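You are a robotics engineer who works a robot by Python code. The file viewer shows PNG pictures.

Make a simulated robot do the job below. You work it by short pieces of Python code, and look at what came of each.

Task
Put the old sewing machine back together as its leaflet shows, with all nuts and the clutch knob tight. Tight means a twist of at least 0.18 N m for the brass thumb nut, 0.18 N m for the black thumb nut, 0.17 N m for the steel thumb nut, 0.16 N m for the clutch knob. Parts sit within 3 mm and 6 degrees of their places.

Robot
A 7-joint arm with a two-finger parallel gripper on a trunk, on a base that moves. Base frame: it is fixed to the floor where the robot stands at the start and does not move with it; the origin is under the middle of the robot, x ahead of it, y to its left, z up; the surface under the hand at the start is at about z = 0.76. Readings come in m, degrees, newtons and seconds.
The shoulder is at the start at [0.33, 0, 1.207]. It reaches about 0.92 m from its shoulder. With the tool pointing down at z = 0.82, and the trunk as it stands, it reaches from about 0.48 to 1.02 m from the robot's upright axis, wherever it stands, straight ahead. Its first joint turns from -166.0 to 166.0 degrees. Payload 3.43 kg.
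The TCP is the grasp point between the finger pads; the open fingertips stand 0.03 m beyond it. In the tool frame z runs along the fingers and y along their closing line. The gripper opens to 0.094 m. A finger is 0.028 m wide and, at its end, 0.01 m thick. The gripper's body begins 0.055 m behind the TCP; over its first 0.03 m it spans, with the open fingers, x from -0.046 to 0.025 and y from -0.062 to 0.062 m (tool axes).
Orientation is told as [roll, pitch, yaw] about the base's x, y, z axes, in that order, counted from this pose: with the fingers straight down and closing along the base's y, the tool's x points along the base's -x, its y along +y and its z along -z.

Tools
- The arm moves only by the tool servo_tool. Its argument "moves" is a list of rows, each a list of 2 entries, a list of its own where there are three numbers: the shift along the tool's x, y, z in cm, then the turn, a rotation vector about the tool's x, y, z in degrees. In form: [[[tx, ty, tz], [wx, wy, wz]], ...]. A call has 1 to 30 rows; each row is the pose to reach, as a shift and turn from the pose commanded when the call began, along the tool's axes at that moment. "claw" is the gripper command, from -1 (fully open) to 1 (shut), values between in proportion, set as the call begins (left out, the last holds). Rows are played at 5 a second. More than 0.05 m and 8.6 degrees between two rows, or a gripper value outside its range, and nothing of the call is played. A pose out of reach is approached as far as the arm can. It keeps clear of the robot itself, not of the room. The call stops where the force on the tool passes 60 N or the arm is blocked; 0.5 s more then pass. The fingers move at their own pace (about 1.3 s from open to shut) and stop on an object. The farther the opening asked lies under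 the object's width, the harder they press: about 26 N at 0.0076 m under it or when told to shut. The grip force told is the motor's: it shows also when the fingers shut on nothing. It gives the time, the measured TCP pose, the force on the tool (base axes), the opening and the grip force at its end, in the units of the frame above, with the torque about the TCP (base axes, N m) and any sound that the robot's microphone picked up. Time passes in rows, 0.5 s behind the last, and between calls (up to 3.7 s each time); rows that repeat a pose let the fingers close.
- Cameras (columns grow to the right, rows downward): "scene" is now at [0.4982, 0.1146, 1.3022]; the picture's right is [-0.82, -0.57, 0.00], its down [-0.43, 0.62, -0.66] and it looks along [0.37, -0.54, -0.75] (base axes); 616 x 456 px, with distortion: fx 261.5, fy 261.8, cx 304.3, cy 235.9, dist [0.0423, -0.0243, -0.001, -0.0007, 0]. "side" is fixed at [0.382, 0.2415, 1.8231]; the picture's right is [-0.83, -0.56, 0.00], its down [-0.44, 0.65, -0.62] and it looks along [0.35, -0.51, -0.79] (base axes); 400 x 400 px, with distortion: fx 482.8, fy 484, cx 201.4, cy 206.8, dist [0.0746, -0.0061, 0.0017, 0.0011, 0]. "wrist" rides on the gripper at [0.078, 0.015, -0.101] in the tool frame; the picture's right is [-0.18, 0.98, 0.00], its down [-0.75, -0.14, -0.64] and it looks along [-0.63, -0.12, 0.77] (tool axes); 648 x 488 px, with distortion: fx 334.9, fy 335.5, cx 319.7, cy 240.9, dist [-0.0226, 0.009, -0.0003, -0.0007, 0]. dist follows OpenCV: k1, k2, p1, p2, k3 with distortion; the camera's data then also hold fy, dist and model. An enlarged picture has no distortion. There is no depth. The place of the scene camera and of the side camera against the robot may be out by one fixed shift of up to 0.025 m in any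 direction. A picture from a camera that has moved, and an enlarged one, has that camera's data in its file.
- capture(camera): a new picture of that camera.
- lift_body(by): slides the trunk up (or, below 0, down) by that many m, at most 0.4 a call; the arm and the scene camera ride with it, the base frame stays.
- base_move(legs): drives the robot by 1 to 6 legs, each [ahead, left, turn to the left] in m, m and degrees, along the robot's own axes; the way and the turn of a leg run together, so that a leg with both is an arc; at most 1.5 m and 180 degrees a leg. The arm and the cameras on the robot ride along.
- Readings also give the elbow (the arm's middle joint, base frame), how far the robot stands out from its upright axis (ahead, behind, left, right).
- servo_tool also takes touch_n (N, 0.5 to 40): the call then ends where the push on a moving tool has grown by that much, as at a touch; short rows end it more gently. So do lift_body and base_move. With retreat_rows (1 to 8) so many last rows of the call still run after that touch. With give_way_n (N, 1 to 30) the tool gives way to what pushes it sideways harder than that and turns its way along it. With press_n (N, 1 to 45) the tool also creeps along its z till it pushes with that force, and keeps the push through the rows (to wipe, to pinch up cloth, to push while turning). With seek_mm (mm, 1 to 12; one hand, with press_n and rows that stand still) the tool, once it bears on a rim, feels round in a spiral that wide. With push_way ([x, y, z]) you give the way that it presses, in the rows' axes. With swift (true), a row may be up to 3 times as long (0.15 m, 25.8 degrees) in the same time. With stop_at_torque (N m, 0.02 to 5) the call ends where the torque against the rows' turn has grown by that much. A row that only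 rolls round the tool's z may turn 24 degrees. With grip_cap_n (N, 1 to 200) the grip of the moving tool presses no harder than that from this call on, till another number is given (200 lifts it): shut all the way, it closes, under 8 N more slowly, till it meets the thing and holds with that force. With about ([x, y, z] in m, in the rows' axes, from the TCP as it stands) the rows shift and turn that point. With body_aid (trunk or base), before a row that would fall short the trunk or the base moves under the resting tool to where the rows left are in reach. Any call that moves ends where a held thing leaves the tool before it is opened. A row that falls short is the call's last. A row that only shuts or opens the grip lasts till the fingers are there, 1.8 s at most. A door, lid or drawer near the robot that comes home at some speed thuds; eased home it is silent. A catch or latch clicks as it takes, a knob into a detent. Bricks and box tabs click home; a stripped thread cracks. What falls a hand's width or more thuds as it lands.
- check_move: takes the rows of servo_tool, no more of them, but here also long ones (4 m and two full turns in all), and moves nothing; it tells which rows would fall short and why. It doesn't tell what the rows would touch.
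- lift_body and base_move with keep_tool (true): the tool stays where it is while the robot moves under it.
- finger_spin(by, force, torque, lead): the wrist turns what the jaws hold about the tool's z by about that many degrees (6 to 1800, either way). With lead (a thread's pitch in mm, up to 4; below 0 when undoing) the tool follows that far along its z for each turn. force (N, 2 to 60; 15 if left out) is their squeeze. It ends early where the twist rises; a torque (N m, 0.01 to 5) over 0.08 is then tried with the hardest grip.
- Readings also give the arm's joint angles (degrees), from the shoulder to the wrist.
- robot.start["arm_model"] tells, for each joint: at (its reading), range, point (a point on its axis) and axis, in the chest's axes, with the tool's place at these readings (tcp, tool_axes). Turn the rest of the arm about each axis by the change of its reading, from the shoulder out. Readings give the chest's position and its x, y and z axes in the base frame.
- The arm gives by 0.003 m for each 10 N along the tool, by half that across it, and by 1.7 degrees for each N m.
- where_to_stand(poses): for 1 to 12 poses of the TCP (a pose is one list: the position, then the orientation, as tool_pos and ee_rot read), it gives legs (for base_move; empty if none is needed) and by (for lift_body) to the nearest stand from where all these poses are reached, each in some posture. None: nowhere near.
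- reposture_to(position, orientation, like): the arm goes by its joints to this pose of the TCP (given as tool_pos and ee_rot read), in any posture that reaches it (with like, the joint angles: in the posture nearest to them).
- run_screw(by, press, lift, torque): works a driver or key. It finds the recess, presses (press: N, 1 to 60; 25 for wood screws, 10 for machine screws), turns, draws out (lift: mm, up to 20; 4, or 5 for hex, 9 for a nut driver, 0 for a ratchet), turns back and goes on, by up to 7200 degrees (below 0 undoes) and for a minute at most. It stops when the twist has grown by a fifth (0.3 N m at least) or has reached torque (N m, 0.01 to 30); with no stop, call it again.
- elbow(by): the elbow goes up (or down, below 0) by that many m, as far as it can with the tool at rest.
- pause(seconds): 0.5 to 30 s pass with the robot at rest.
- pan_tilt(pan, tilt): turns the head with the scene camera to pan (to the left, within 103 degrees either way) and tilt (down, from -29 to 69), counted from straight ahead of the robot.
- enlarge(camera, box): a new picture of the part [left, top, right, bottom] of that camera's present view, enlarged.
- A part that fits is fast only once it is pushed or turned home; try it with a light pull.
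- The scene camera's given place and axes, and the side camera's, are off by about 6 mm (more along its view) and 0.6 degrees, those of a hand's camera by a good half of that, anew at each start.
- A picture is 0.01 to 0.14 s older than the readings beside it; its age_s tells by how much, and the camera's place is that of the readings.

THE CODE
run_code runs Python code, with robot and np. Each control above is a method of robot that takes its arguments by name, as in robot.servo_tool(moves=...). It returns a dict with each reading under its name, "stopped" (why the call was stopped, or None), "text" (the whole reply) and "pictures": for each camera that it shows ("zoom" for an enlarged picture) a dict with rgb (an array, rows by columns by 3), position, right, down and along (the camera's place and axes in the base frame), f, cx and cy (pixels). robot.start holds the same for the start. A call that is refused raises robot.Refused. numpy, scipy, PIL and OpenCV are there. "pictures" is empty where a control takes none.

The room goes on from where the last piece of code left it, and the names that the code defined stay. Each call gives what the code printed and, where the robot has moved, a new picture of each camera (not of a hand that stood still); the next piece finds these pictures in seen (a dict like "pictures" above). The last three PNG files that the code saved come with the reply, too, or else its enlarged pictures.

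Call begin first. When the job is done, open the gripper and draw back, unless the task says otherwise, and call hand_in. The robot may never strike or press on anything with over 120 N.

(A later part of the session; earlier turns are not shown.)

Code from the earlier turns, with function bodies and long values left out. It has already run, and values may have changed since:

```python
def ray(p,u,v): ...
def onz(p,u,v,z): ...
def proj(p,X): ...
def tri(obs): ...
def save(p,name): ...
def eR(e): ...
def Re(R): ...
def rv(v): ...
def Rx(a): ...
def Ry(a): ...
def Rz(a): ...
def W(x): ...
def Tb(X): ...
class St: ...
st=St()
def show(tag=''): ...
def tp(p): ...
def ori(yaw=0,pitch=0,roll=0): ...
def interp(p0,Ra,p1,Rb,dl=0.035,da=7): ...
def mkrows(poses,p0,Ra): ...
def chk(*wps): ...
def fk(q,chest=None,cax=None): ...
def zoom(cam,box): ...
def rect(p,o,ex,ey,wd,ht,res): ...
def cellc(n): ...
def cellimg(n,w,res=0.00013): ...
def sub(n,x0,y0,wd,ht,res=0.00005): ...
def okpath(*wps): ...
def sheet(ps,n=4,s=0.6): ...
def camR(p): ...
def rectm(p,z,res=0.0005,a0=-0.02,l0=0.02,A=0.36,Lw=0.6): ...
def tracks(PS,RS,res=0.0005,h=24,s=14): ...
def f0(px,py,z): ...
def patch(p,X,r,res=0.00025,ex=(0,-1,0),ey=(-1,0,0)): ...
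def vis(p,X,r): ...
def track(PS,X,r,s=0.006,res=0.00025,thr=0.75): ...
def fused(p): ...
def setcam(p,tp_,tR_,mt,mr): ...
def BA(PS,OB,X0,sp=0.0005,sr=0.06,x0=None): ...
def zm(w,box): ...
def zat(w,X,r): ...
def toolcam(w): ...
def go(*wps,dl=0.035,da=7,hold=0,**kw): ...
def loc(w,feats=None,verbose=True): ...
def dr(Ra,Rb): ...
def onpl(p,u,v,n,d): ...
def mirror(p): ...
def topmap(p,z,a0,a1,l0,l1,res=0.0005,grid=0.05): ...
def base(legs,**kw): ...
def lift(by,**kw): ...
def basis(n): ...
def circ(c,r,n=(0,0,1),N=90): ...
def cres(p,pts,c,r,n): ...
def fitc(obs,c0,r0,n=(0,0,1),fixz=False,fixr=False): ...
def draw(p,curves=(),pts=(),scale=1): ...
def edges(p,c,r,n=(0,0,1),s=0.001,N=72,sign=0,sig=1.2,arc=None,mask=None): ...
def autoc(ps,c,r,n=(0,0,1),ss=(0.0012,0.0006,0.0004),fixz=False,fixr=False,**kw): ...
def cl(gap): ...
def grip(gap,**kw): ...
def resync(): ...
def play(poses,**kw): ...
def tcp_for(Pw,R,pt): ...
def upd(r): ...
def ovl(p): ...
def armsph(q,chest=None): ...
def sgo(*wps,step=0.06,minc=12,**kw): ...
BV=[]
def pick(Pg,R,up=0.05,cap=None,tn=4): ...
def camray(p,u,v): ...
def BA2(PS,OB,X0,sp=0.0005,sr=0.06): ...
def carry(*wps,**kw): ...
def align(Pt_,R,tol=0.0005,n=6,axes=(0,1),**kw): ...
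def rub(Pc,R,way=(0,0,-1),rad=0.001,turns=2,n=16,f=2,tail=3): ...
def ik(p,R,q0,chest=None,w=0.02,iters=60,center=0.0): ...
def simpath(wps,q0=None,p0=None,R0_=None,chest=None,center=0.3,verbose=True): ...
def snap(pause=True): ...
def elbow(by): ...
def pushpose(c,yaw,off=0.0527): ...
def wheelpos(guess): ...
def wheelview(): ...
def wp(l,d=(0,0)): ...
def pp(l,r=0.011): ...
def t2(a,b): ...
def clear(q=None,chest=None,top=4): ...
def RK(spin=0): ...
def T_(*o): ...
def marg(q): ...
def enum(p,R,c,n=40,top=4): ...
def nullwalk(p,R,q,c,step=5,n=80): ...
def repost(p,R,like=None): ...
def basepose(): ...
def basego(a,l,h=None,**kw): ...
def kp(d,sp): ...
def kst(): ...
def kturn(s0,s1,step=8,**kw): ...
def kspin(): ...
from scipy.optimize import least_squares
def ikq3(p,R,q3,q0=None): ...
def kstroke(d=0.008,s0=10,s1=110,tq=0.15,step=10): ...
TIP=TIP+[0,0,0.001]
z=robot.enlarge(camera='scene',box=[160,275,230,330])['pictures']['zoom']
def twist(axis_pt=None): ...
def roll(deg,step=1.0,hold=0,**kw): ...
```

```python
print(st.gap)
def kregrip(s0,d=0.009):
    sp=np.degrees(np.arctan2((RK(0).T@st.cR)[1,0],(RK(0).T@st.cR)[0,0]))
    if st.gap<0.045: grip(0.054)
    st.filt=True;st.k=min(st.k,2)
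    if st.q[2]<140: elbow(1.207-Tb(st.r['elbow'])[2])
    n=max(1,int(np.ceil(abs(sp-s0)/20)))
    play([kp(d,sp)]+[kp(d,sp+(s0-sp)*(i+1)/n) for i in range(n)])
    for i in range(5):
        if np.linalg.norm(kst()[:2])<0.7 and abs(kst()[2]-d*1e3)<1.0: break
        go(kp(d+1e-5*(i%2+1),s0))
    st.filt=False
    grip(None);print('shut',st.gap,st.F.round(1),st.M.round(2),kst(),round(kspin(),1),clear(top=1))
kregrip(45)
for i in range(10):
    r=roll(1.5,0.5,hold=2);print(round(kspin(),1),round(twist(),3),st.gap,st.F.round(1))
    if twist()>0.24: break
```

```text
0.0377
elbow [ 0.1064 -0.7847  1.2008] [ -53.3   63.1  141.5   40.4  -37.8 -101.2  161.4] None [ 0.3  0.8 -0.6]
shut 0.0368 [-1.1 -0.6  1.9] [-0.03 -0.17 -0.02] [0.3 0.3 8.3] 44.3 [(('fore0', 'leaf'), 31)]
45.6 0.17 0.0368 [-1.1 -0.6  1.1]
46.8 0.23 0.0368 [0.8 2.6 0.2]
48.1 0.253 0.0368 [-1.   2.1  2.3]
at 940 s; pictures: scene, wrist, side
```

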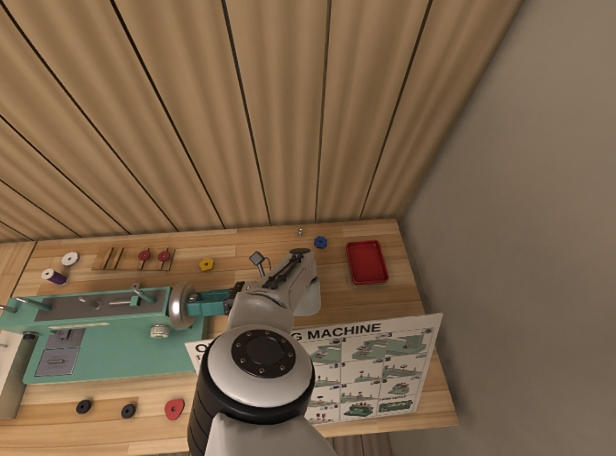

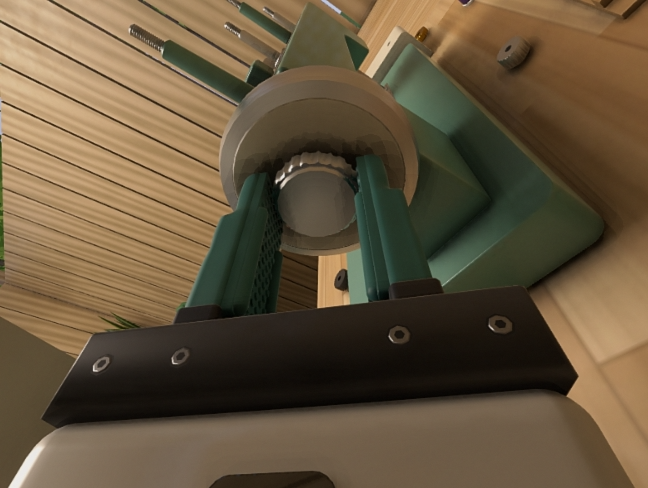

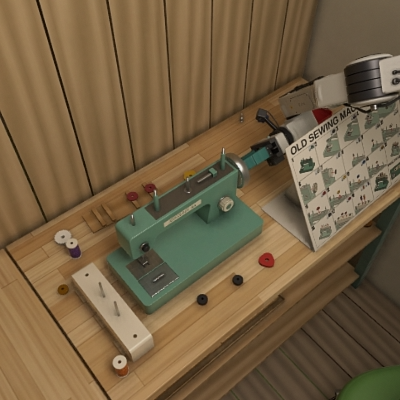

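```python
for i in range(5):
    r=roll(1.2,0.4,hold=2);print(round(kspin(),1),round(twist(),3),st.gap,st.F.round(1))
    if twist()>0.295: break
upd(robot.pause(seconds=1));print(twist())
```

```text
49.7 0.241 0.0368 [-1.9 -0.3  5.4]
50.7 0.293 0.0368 [-2.4 -1.7  6.4]
52.0 0.279 0.0368 [0.3 0.2 1.5]
53.2 0.293 0.0368 [2.3 0.2 0.3]
54.6 0.306 0.0368 [ 3.5 -0.8  0.3]
0.26289114587880363
at 947 s; pictures: scene, wrist, side
```

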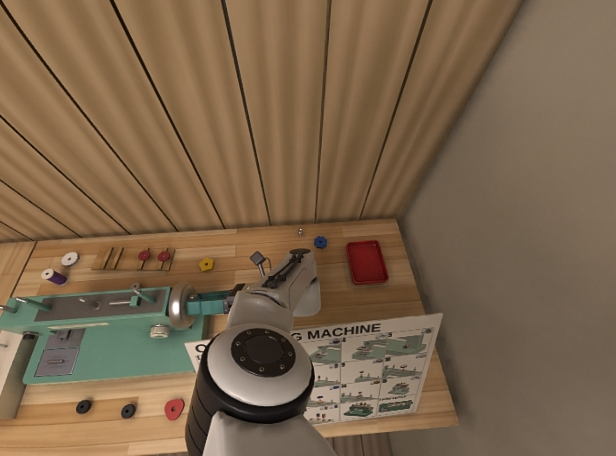

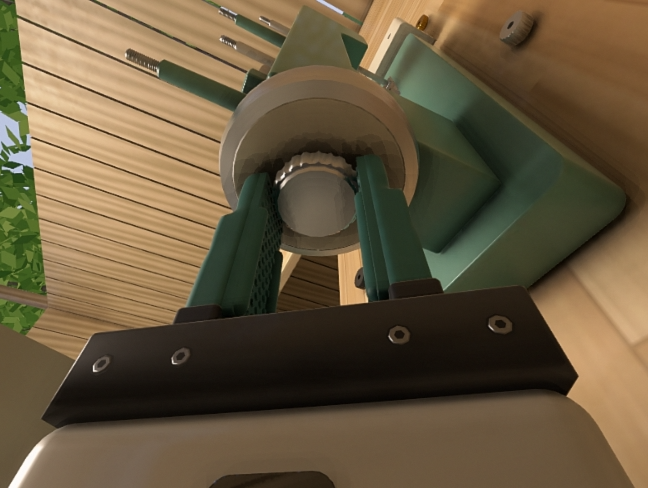

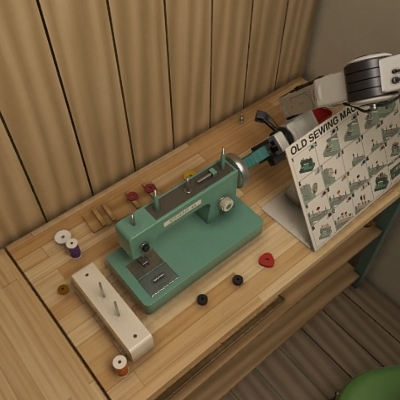

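```python
grip(0.058);st.filt=True;st.k=1
go(kp(0.004,52));go(kp(-0.035,50),dl=0.015);print(kst(),clear());
elbow(1.21-Tb(st.r['elbow'])[2])
out=[([0.272,-0.67,0.925],RK(35)),([0.285,-0.665,0.96],Rx(80)@ori(-90,0)@Rz(20)),([0.30,-0.66,1.02],Rx(65)@ori(-90,0)),([0.30,-0.68,1.07],Rx(35)@ori(-90,0)),([0.29,-0.72,1.11],ori(-60,0))]
simpath(out)
```

```text
[  0.2  -0.4 -34.8] [(('fore0', 'leaf'), 28), (('fore', 'leaf'), 40), (('body', 'prop1'), 65), (('body', 'leaf'), 68)]
elbow [ 0.1067 -0.7915  1.1975] [ -52.8   61.4  133.    43.5  -30.8 -107.4   87.1] None [ 0.2 -0.1  0.2]
[ 0.272 -0.67   0.925] [ -55.   61.  126.   48.  -24. -112.   75.] err 0.0 [(('fore0', 'leaf'), 41), (('fore', 'leaf'), 54), (('body', 'leaf'), 65)]
[ 0.285 -0.665  0.96 ] [ -63.   69.  122.   62.  -27. -112.   62.] err 0.0 [(('body', 'leaf'), 53), (('wrist', 'leaf'), 55), (('flange', 'leaf'), 64)]
[ 0.3  -0.66  1.02] [ -71.   79.  117.   76.  -37. -108.   46.] err 0.0 [(('body', 'leaf'), 60), (('wrist', 'leaf'), 83), (('flange', 'leaf'), 83)]
[ 0.3  -0.68  1.07] [-83.  87. 107.  86. -59. -93.  53.] err 0.0 [(('body', 'leaf'), 111), (('flange', 'leaf'), 144), (('upper', 'rwall'), 162)]
[ 0.29 -0.72  1.11] [-95.  83.  95.  86. -83. -85.  38.] err 0.0 [(('body', 'leaf'), 156), (('upper', 'rwall'), 162), (('cam', 'leaf'), 186)]
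at 950 s; pictures: scene, wrist, side
```

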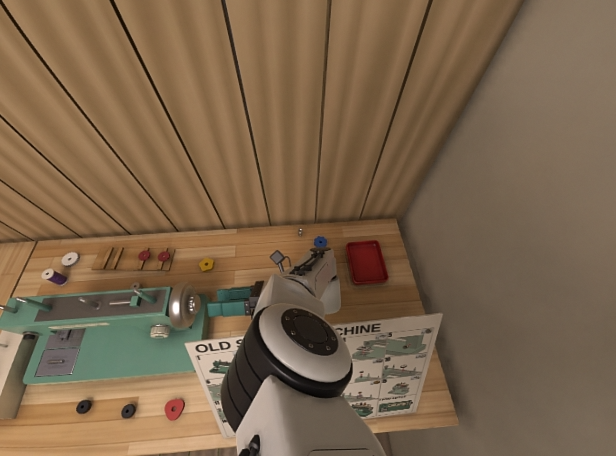

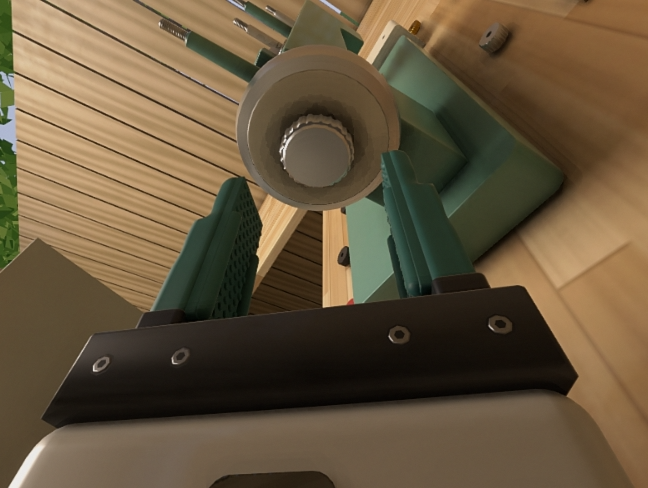

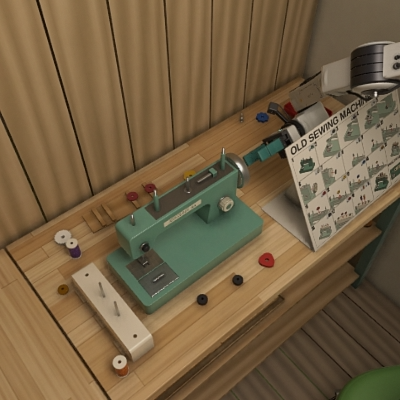

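```python
z=robot.enlarge(camera='scene',box=[160,275,230,330])['pictures']['zoom'];save(z['rgb'],'a.png')
out=[([0.278,-0.664,0.93],RK(45)),([0.288,-0.665,0.965],Rx(80)@ori(-90,0)@Rz(25)),([0.30,-0.66,1.02],Rx(65)@ori(-90,0)),([0.30,-0.68,1.07],Rx(35)@ori(-90,0)),([0.29,-0.72,1.14],ori(-60,0))]
print(sgo(*out,minc=30));show()
```

```text
[(('upper', 'rwall'), 161), (('body', 'leaf'), 183), (('fore', 'wall'), 193), (('wrist', 'wall'), 194)]
True
 p [ 0.2896 -0.722   1.1399] e [  0.    0.2 -60.1] F [ 0.9 -0.1 -0.9] M [-0.01  0.01 -0.01] gap 0.058 grip 0.0 q [-94.3, 75.3, 80.6, 87.2, -74.6, -98.4, 39.5] stop: None
at 960 s; pictures: scene, wrist, side, a.png
```

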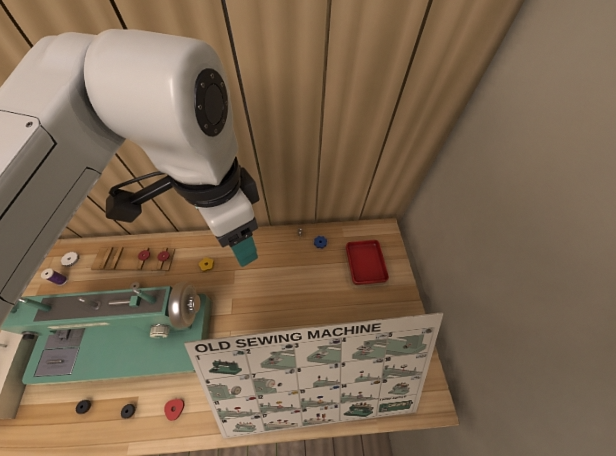

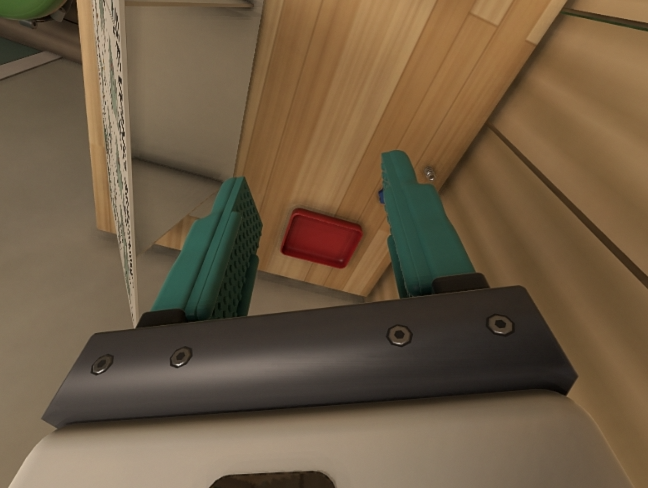

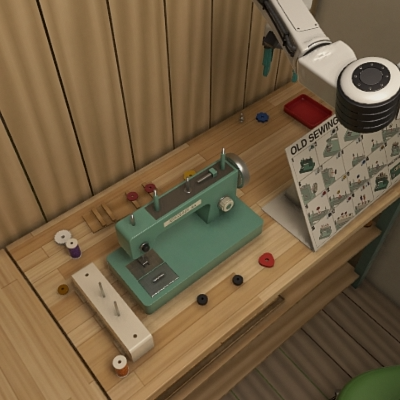

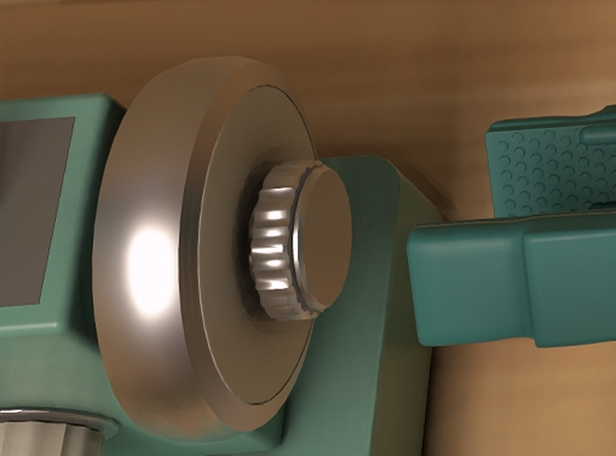

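```python
def enl(cam,box,f):
    z=robot.enlarge(camera=cam,box=box)['pictures']['zoom'];save(z['rgb'],f);return z
enl('scene',[280,358,390,402],'a.png');enl('scene',[205,388,315,440],'b.png');enl('scene',[325,372,435,425],'c.png')
```

```text
at 960 s; pictures: a.png, b.png, c.png
```

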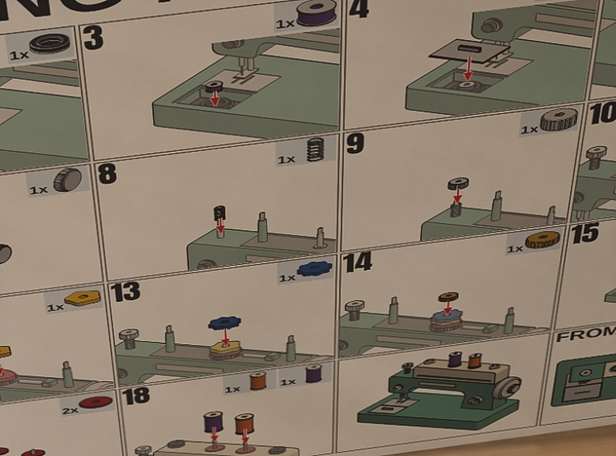

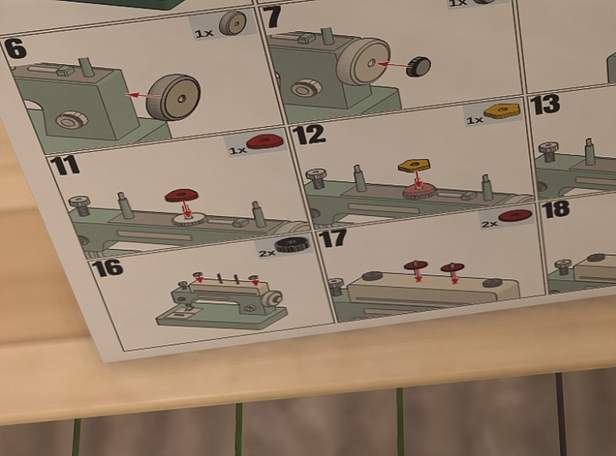

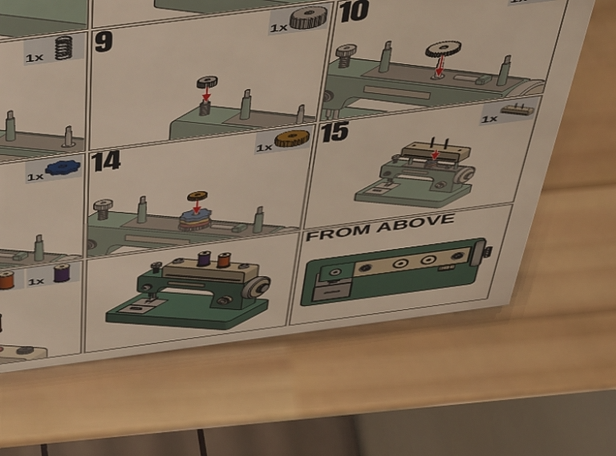

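```python
print(basepose())
sheet([BV[i][2] for i in range(len(BV))])
```

```text
(array([-0.4787, -0.7234]), -30.1)
at 960 s; pictures: none, as the robot has not moved
```

```python
basego(-0.60,-0.70,0);show()
basego(-0.41,-0.60,0);show();print(clear())
r=upd(robot.pan_tilt(pan=0,tilt=58))
```

```text
chest [-0.2734 -0.6963  1.3957] [-0.0997, -0.4121, -14.9] None
axis (array([-0.6053, -0.6999]), 0.1999999999999993)
 p [ 0.0613 -0.3082  1.1388] e [ -0.    0.2 -29.8] F [0.6 0.4 0.2] M [-0.04  0.02  0.  ] gap 0.058 grip 0.1 q [-94.2, 75.3, 80.6, 87.2, -74.6, -98.5, 39.5] stop: None 
chest [-0.0718 -0.5917  1.3945] [0.1269, -0.3639, -14.6] None
axis (array([-0.399 , -0.5944]), 0.5)
 p [ 0.2632 -0.2016  1.1398] e [ -0.1   0.2 -29.8] F [-0.9  0.9 -1.3] M [ 0.   -0.01 -0.02] gap 0.058 grip 0.0 q [-94.2, 75.3, 80.7, 87.2, -74.6, -98.5, 39.5] stop: None 
[(('body', 'posts'), 172), (('flange', 'posts'), 201), (('body', 'arm'), 233), (('cam', 'posts'), 235)]
at 966 s; pictures: scene, wrist, side
```

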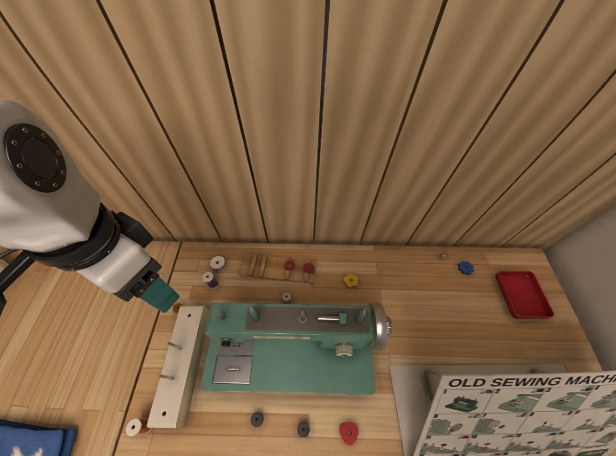

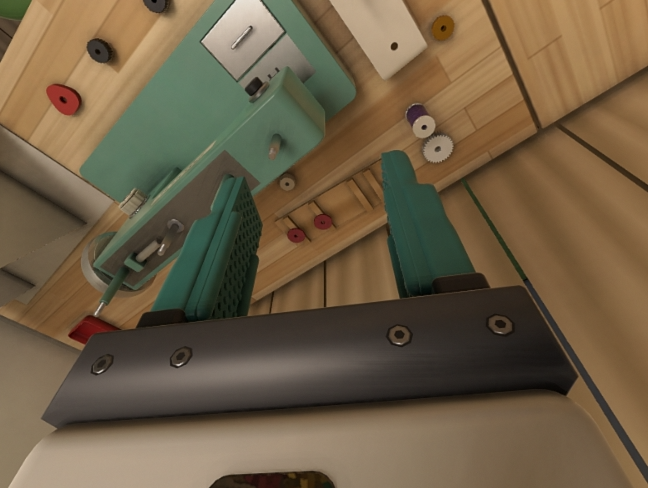

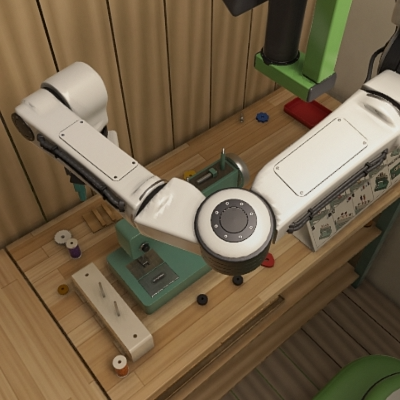

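```python
wp=[([0.30,-0.50,1.14],ori(0,10)),([0.38,-0.78,1.10],ori(0,22)),([0.44,-0.825,0.95],ori(0,22)),([0.494,-0.825,0.80],ori(0,22))]
simpath(wp);print(okpath(*wp))
```

```text
[ 0.3  -0.5   1.14] [-75.  84.  94. 121. -76. -83. -47.] err 0.0 [(('body', 'posts'), 171), (('fore', 'wall'), 189), (('wrist', 'wall'), 194)]
[ 0.38 -0.78  1.1 ] [-27.  83.  96. 107. -59. -83. -82.] err 0.0 [(('fore', 'wall'), 134), (('cam', 'leaf'), 138), (('wrist', 'wall'), 141)]
[ 0.44  -0.825  0.95 ] [-17.  67.  99.  80. -47. -70. -73.] err 0.0 [(('fore', 'wall'), 76), (('wrist', 'wall'), 83), (('body', 'wall'), 96)]
[ 0.494 -0.825  0.8  ] [ -0.  53.  88.  36. -45. -47. -52.] err 0.0 [(('fore', 'wall'), 35), (('wrist', 'wall'), 40), (('body', 'wall'), 42)]
True
at 966 s; pictures: scene, wrist, side
```

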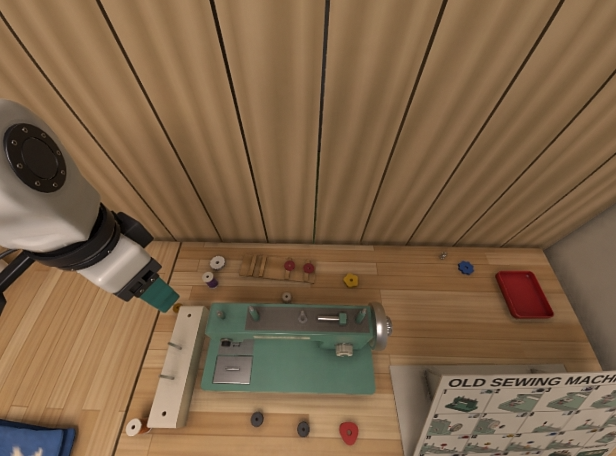

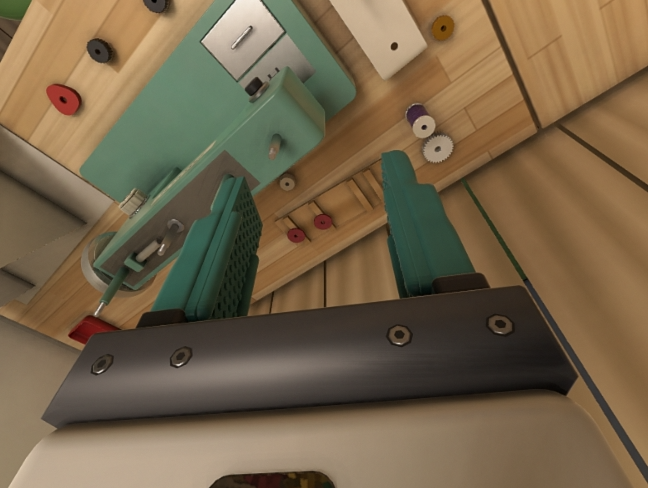

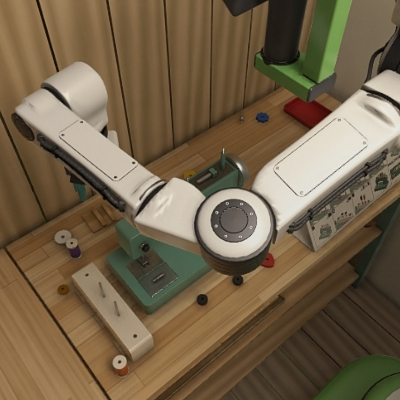

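```python
ch=Tb(st.r['chest position'])
q0,_=ik(st.p,st.R,st.q,ch-[0,0,0.05]);simpath(wp,q0=q0,chest=ch-[0,0,0.05])
lift(-0.05,keep_tool=True)
st.filt=True
print(carry(*wp[:2],([0.43,-0.825,0.93],ori(0,22)),minc=30))
grip(0.04)
w=snap();SP=[w];z=zat(w,[0.506,-0.825,0.773],0.025);SZ=[z];save(z['rgb'],'a.png')
```

```text
[ 0.3  -0.5   1.14] [-75.  91.  90. 122. -84. -83. -47.] err 0.0 [(('body', 'posts'), 171), (('fore', 'wall'), 188), (('wrist', 'wall'), 194)]
[ 0.38 -0.78  1.1 ] [-27.  89.  94. 108. -66. -83. -83.] err 0.0 [(('fore', 'wall'), 134), (('cam', 'leaf'), 138), (('wrist', 'wall'), 141)]
[ 0.44  -0.825  0.95 ] [-17.  74. 100.  85. -53. -72. -75.] err 0.0 [(('fore', 'wall'), 76), (('wrist', 'wall'), 83), (('body', 'wall'), 96)]
[ 0.494 -0.825  0.8  ] [ -7.  58.  94.  50. -46. -55. -58.] err 0.0 [(('fore', 'wall'), 30), (('elbow', 'leaf'), 30), (('wrist', 'wall'), 36)]
chest [-0.0709 -0.5938  1.3483] None
[(('elbow', 'posts'), 52), (('upper', 'posts'), 85), (('elbow', 'leaf'), 88), (('fore', 'wall'), 88)]
True
at 978 s; pictures: scene, wrist, side, a.png
```

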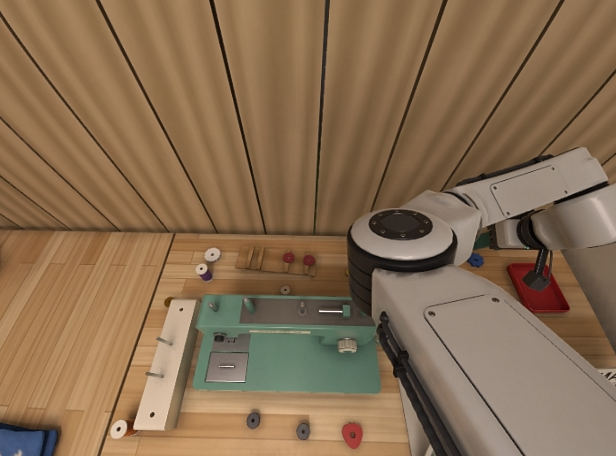

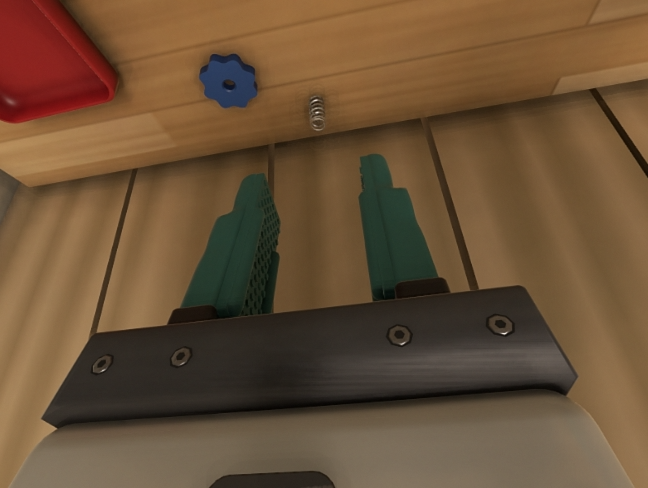

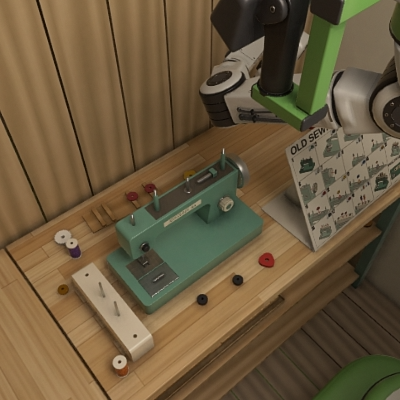

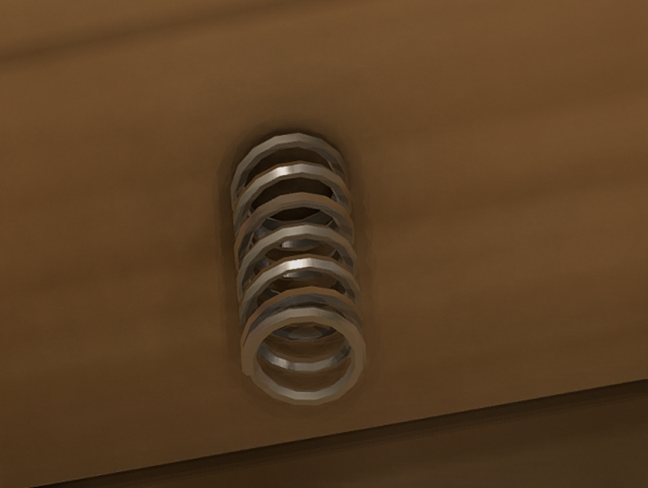

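```python
elbow(0.09);print(clear())
BZ=[zat(w,[0.471,-0.885,0.765],0.03)]
for P in ([0.45,-0.775,0.87],[0.45,-0.875,0.87]):
    if not sgo((P,ori(0,22)),minc=30): break
    w=snap();SP.append(w);SZ.append(zat(w,[0.506,-0.825,0.773],0.022));BZ.append(zat(w,[0.471,-0.885,0.765],0.03))
save(np.hstack([z['rgb'] for z in SZ[1:]]),'a.png');save(SP[1]['rgb'],'b.png')
```

```text
elbow [ 0.2893 -0.5352  1.27  ] [-13.9  80.8 111.4  84.2 -58.8 -63.3 -82.6] None [ 1.2  1.7 -1. ]
[(('fore', 'wall'), 83), (('wrist', 'wall'), 91), (('cam', 'leaf'), 100), (('body', 'wall'), 105)]
[(('fore', 'wall'), 65), (('wrist', 'wall'), 72), (('body', 'wall'), 87), (('flange', 'wall'), 108)]
[(('fore', 'wall'), 65), (('wrist', 'wall'), 72), (('body', 'wall'), 86), (('flange', 'wall'), 108)]
at 984 s; pictures: scene, wrist, side, a.png, b.png
```

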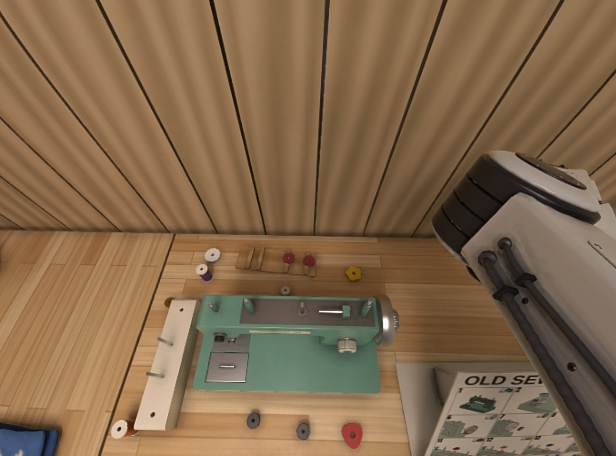

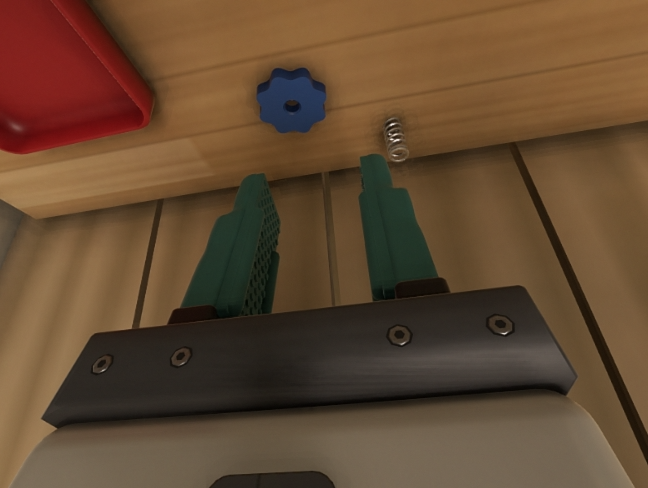

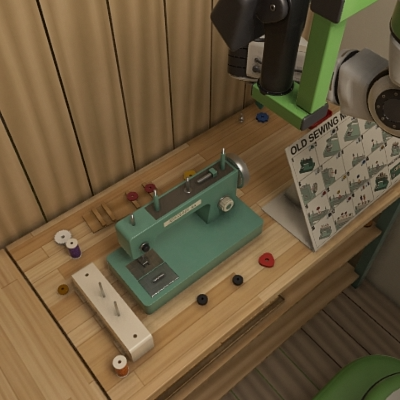

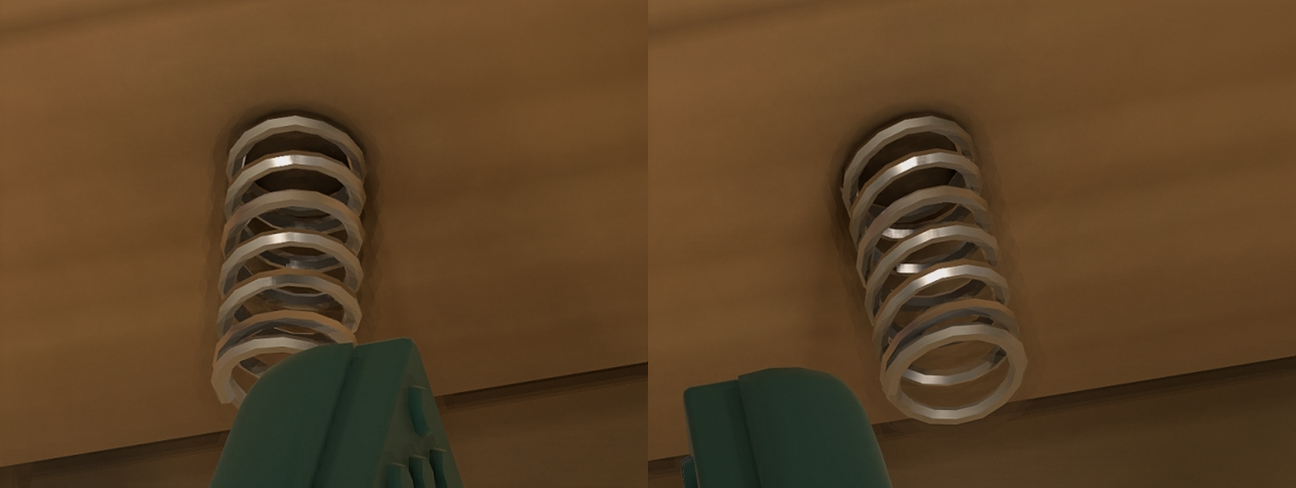

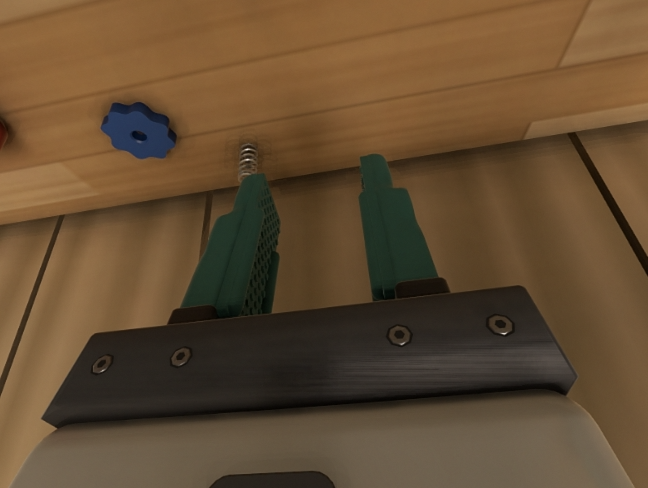

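```python
X,e=tri([(SZ[0],305,358),(SZ[2],954-648,377)]);print(X,e)
obs=[(SZ[0],np.array([(245,360),(305,310),(367,357),(305,405),(262,322),(350,390)])),(SZ[2],np.array([(881-648,378),(950-648,328),(1027-648,368),(950-648,424),(1005-648,336),(900-648,411)])),(SZ[1],np.array([(212,385),(240,346),(285,336)]))]
c,r,e=fitc(obs,X,0.0065);print(c,r,e)
ims=[draw(z,[circ(c,r),circ([c[0],c[1],0.7615],r)]) for z in SZ]
save(np.hstack(ims),'a.png')
```

```text
[ 0.5102 -0.8285  0.7848] [0.2, 0.2]
[ 0.5098 -0.8283  0.7852] 0.0064675935172590245 0.11365435425069077
at 984 s; pictures: a.png
```

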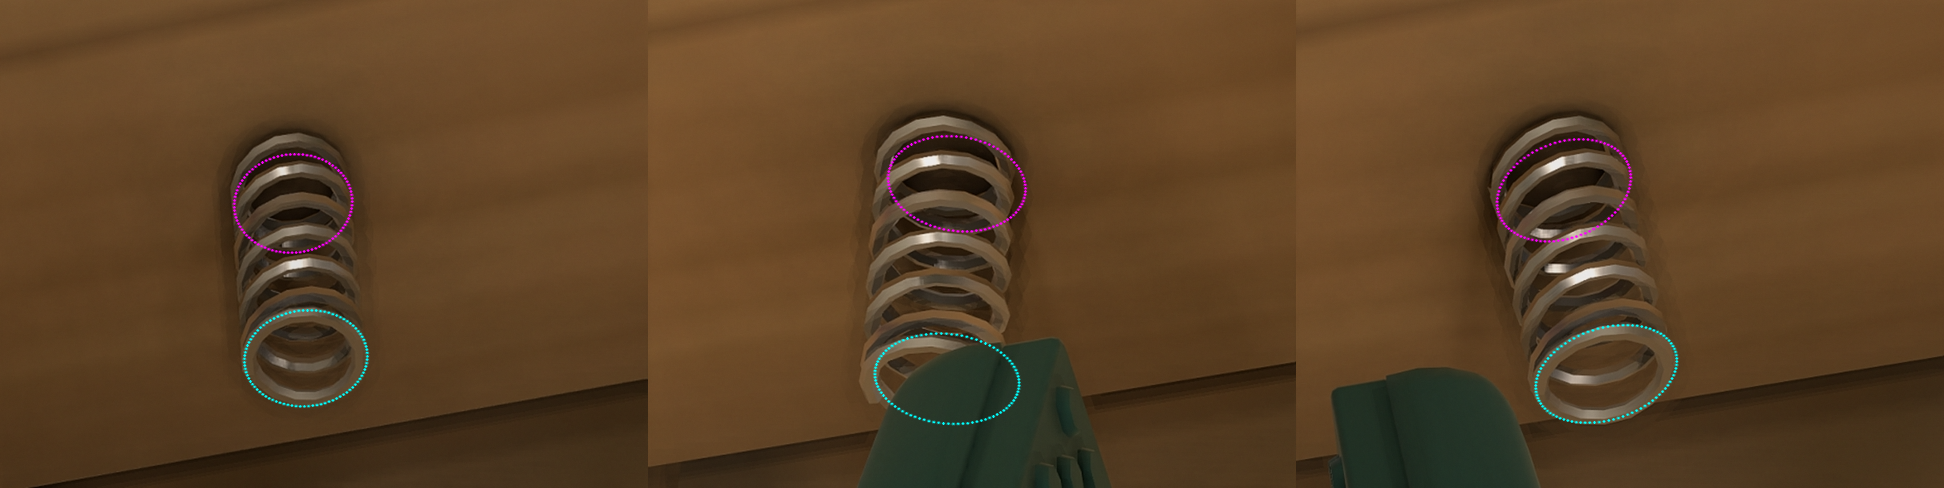

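```python
def fitcyl(obs,x0,fix={}):
    "obs: (pic, pts, ring) ; x=[a,l,r,z0,z1,...]; ring index picks z"
    x0=np.array(x0,float);fr=[i for i in range(len(x0)) if i not in fix]
    def full(y):
        x=x0.copy();x[fr]=y;return x
    def res(y):
        x=full(y);o=[]
        for p,pts,k in obs:
            for u,v in pts:
                X=onz(p,u,v,x[3+k]);o.append((np.linalg.norm(X[:2]-x[:2])-x[2])*1e3)
        return o
    s=least_squares(res,x0[fr],x_scale=1e-3);return full(s.x),np.sqrt(np.mean(np.square(s.fun)))
ob=[(p,pts,1) for p,pts in obs]+[(SZ[0],[(295,133),(233,185),(255,148),(335,150)],0),(SZ[1],[(297,114),(228,165),(250,127),(350,135),(366,168)],0),(SZ[2],[(274,115),(197,180),(225,130),(318,133)],0)]
x,e=fitcyl(ob,[0.508,-0.828,0.0065,0.7612,0.787],fix={3});print(x,e)
ims=[draw(z,[circ([x[0],x[1],x[4]],x[2]),circ([x[0],x[1],x[3]],x[2])]) for z in SZ]
save(np.hstack(ims),'a.png')
```

```text
[ 0.5074 -0.8285  0.0065  0.7612  0.7875] 0.3905202757885081
at 984 s; pictures: a.png
```

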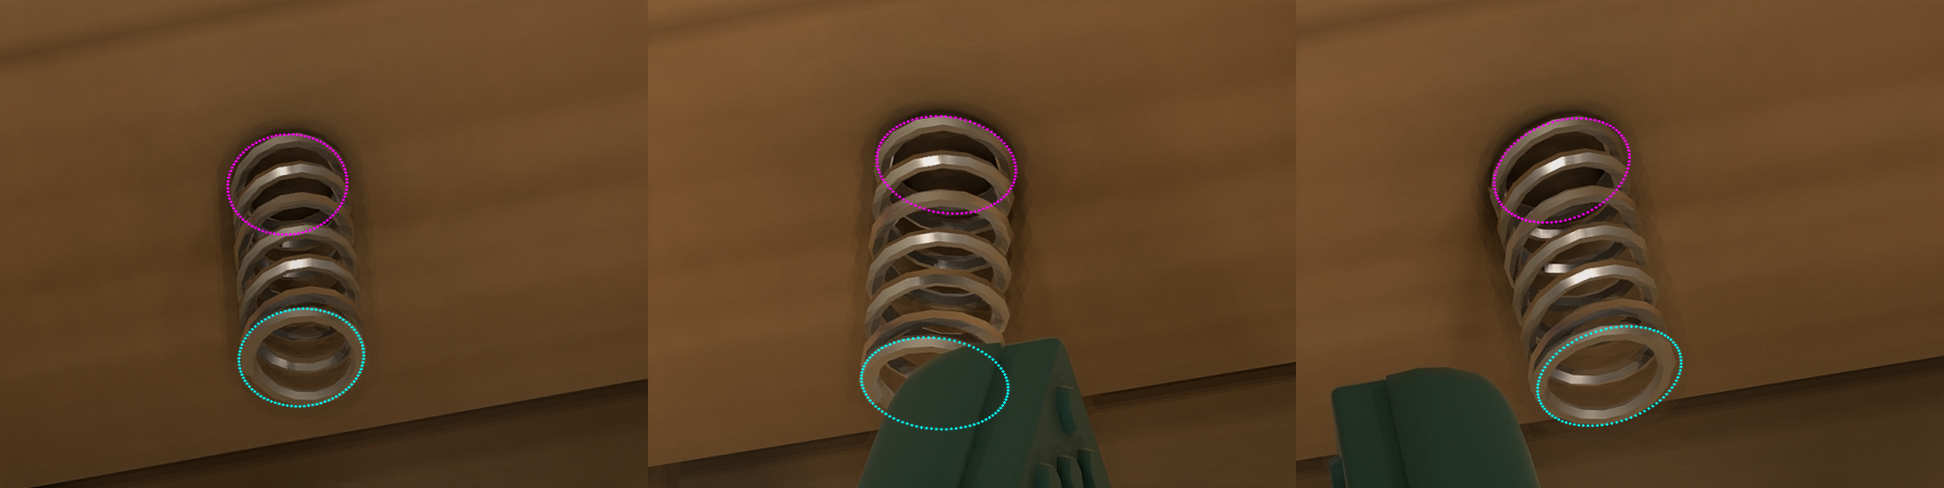

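```python
SPR=np.array([0.5074,-0.8285,0.774]);Rs=ori(0,25)
Pg=tcp_for(SPR,Rs,[0.005,0.0002,0.0235]);print(Pg)
simpath([(Pg+[-0.015,0,0.06],Rs),(Pg,Rs)])
grip(0.03)
if sgo((Pg+[-0.012,0,0.045],Rs),minc=25):
    align(Pg+[-0.006,0,0.033],Rs)
    w=snap();z=zat(w,SPR,0.03);save(draw(z,[circ([x[0],x[1],x[4]],x[2]),circ([x[0],x[1],x[3]],x[2])]),'a.png');print(clear())
```

```text
[ 0.502  -0.8287  0.7974]
[ 0.487 -0.829  0.857] [-10.  69. 106.  64. -51. -57. -72.] err 0.0 [(('fore', 'wall'), 41), (('wrist', 'wall'), 48), (('body', 'wall'), 53)]
[ 0.502 -0.829  0.797] [ -5.  60.  99.  48. -48. -50. -63.] err 0.0 [(('fore', 'wall'), 31), (('wrist', 'wall'), 37), (('body', 'wall'), 38)]
[(('fore', 'wall'), 37), (('wrist', 'wall'), 43), (('body', 'wall'), 49), (('flange', 'wall'), 73)]
align 5 [ 0.9  0.4 -0.1]
[(('fore', 'wall'), 33), (('wrist', 'wall'), 39), (('body', 'wall'), 44), (('flange', 'wall'), 67)]
at 989 s; pictures: scene, wrist, side, a.png
```

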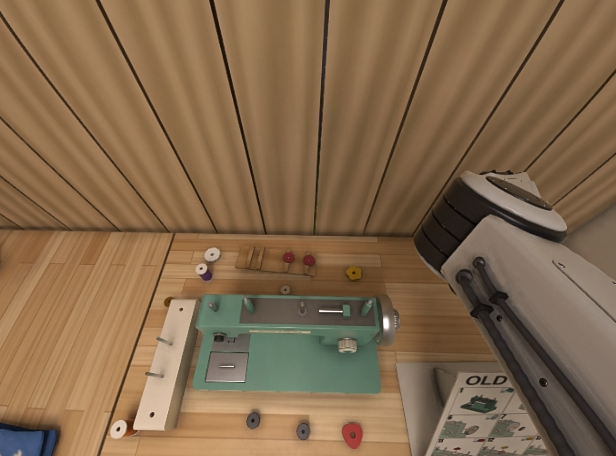

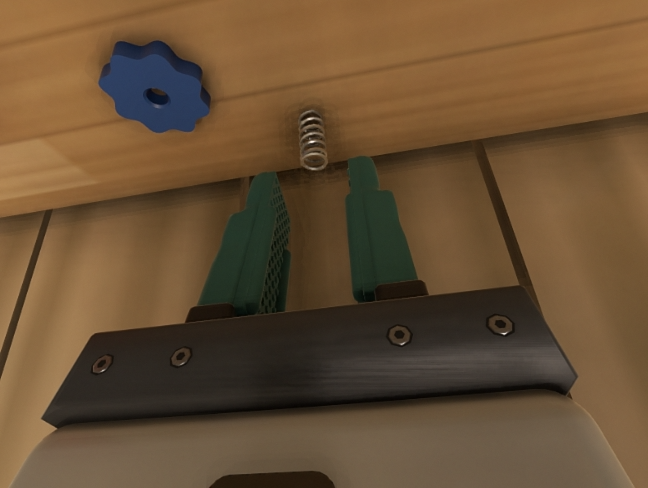

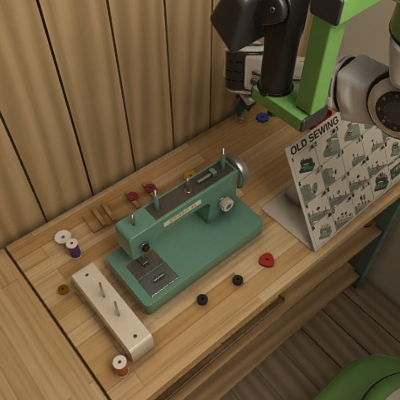

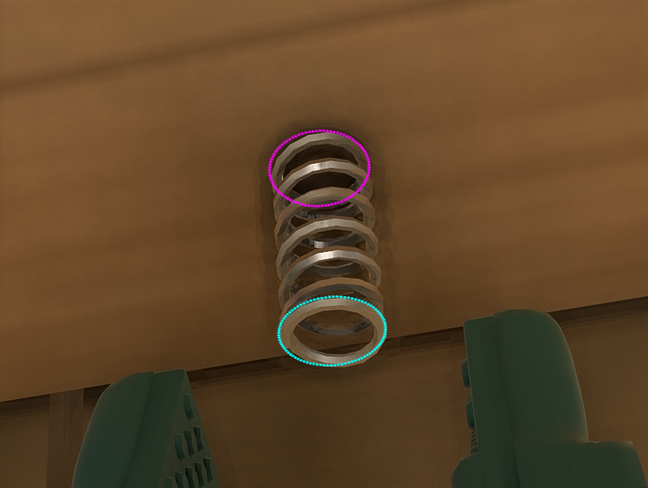

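```python
go((Pg,Rs),dl=0.004,touch_n=4);align(Pg,Rs,tol=0.0006,axes=(1,));print(clear())
grip(0.02);grip(None,grip_cap_n=15);show('grip');gp,gR=st.fp.copy(),st.fR.copy()
w=snap();z0=zat(w,SPR,0.03)
go((st.cp+[-0.004,0,0.015],None),dl=0.005);go((st.cp+[-0.03,0,0.05],None),dl=0.015);show('up')
w1=snap();z1=zat(w1,st.fp+st.fR@(gR.T@(SPR-gp)),0.03)
def inh(X): return gR.T@(np.array(X)-gp)
cur=lambda zz,p,R:[p+(circ([x[0],x[1],zz],x[2])-gp)@gR@R.T]
save(np.hstack([draw(z0,[circ([x[0],x[1],x[4]],x[2]),circ([x[0],x[1],x[3]],x[2])]),draw(z1,cur(x[4],st.fp,st.fR)+cur(x[3],st.fp,st.fR))]),'a.png')
```

```text
align 1 [1.  0.6 0.3]
[(('fore', 'wall'), 27), (('wrist', 'wall'), 33), (('body', 'wall'), 36), (('flange', 'wall'), 60)]
grip p [ 0.5027 -0.8291  0.7977] e [  0. -25.   0.] F [ 0.1 -0.8  1. ] M [0.03 0.02 0.04] gap 0.0128 grip 14.0 q [-2.5, 65.5, 110.1, 47.2, -56.9, -45.9, -67.0] stop: None 
up p [ 0.468  -0.828   0.8618] e [  0.  -25.    0.1] F [-1.5  0.7  0.4] M [ 0.02  0.04 -0.02] gap 0.0128 grip 13.9 q [-9.4, 73.7, 112.7, 69.4, -53.8, -55.6, -79.1] stop: None
at 997 s; pictures: scene, wrist, side, a.png
```

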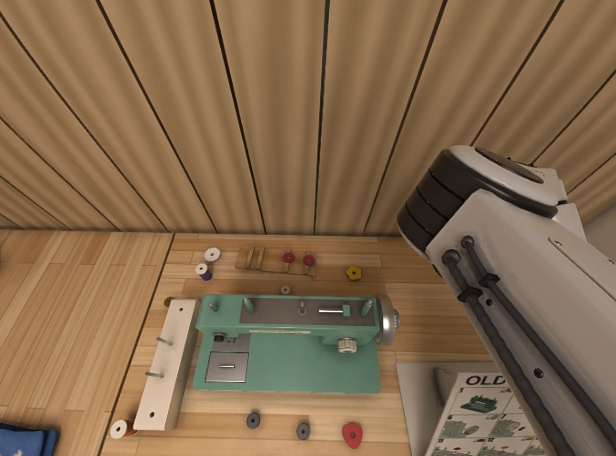

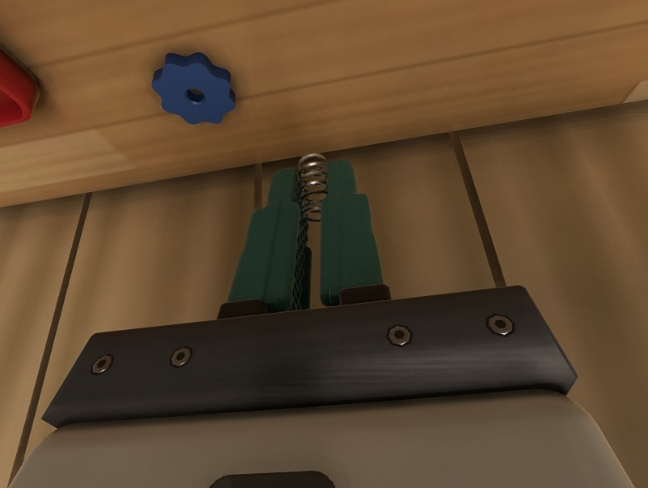

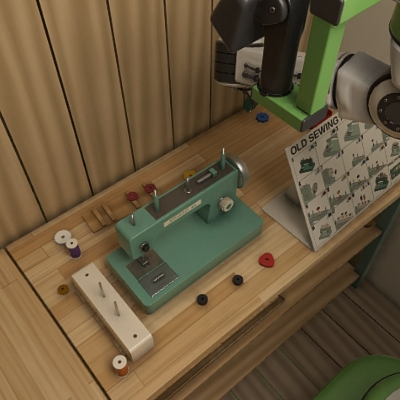

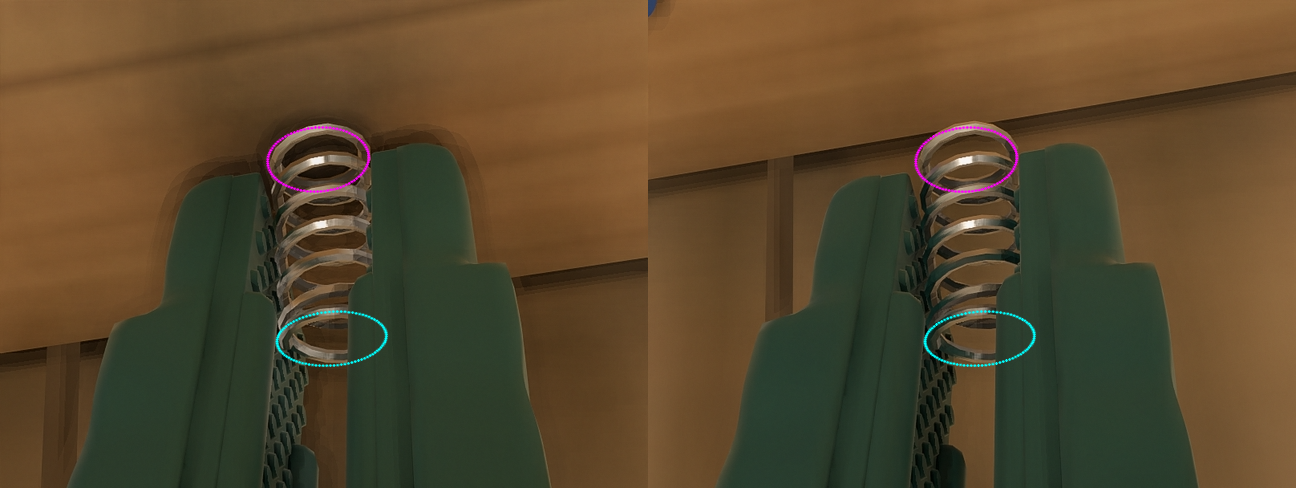

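```python
cs=gR.T@(np.array([0.5070,-0.8285,0.7603])-gp);cs[1]=0.0002;ns=gR.T@np.array([0,0,1.]);print(cs,ns)
wp=[([0.40,-0.78,1.10],Rs),([0.33,-0.50,1.11],Rs),([0.27,-0.30,1.09],Rs)]
simpath(wp+[([0.263,-0.259,0.995],Rs)])
print(carry(*wp,minc=30));show()
```

```text
[0.0124 0.0002 0.0355] [-0.4237 -0.0005 -0.9058]
[ 0.4  -0.78  1.1 ] [-27.  88.  94. 107. -63. -83. -82.] err 0.0 [(('fore', 'wall'), 125), (('wrist', 'wall'), 132), (('body', 'wall'), 140)]
[ 0.33 -0.5   1.11] [-77.  89.  94. 126. -67. -71. -52.] err 0.0 [(('body', 'posts'), 135), (('cam', 'posts'), 138), (('flange', 'posts'), 156)]
[ 0.27 -0.3   1.09] [-106.   83.   95.  113.  -78.  -63.   -9.] err 0.0 [(('body', 'posts'), 116), (('flange', 'posts'), 141), (('cam', 'posts'), 152)]
[ 0.263 -0.259  0.995] [-108.   73.  101.  103.  -72.  -59.    4.] err 0.0 [(('body', 'posts'), 28), (('flange', 'posts'), 54), (('body', 'arm'), 83)]
[(('body', 'posts'), 112), (('flange', 'posts'), 137), (('cam', 'posts'), 149), (('body', 'arm'), 174)]
True
 p [ 0.2689 -0.2982  1.0858] e [ -0.1 -25.2  -0.1] F [-0.5  0.2  0.5] M [0.02 0.01 0.01] gap 0.0128 grip 14.0 q [-106.2, 81.1, 95.1, 112.6, -77.0, -63.8, -7.1] stop: None
at 1006 s; pictures: scene, wrist, side
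```

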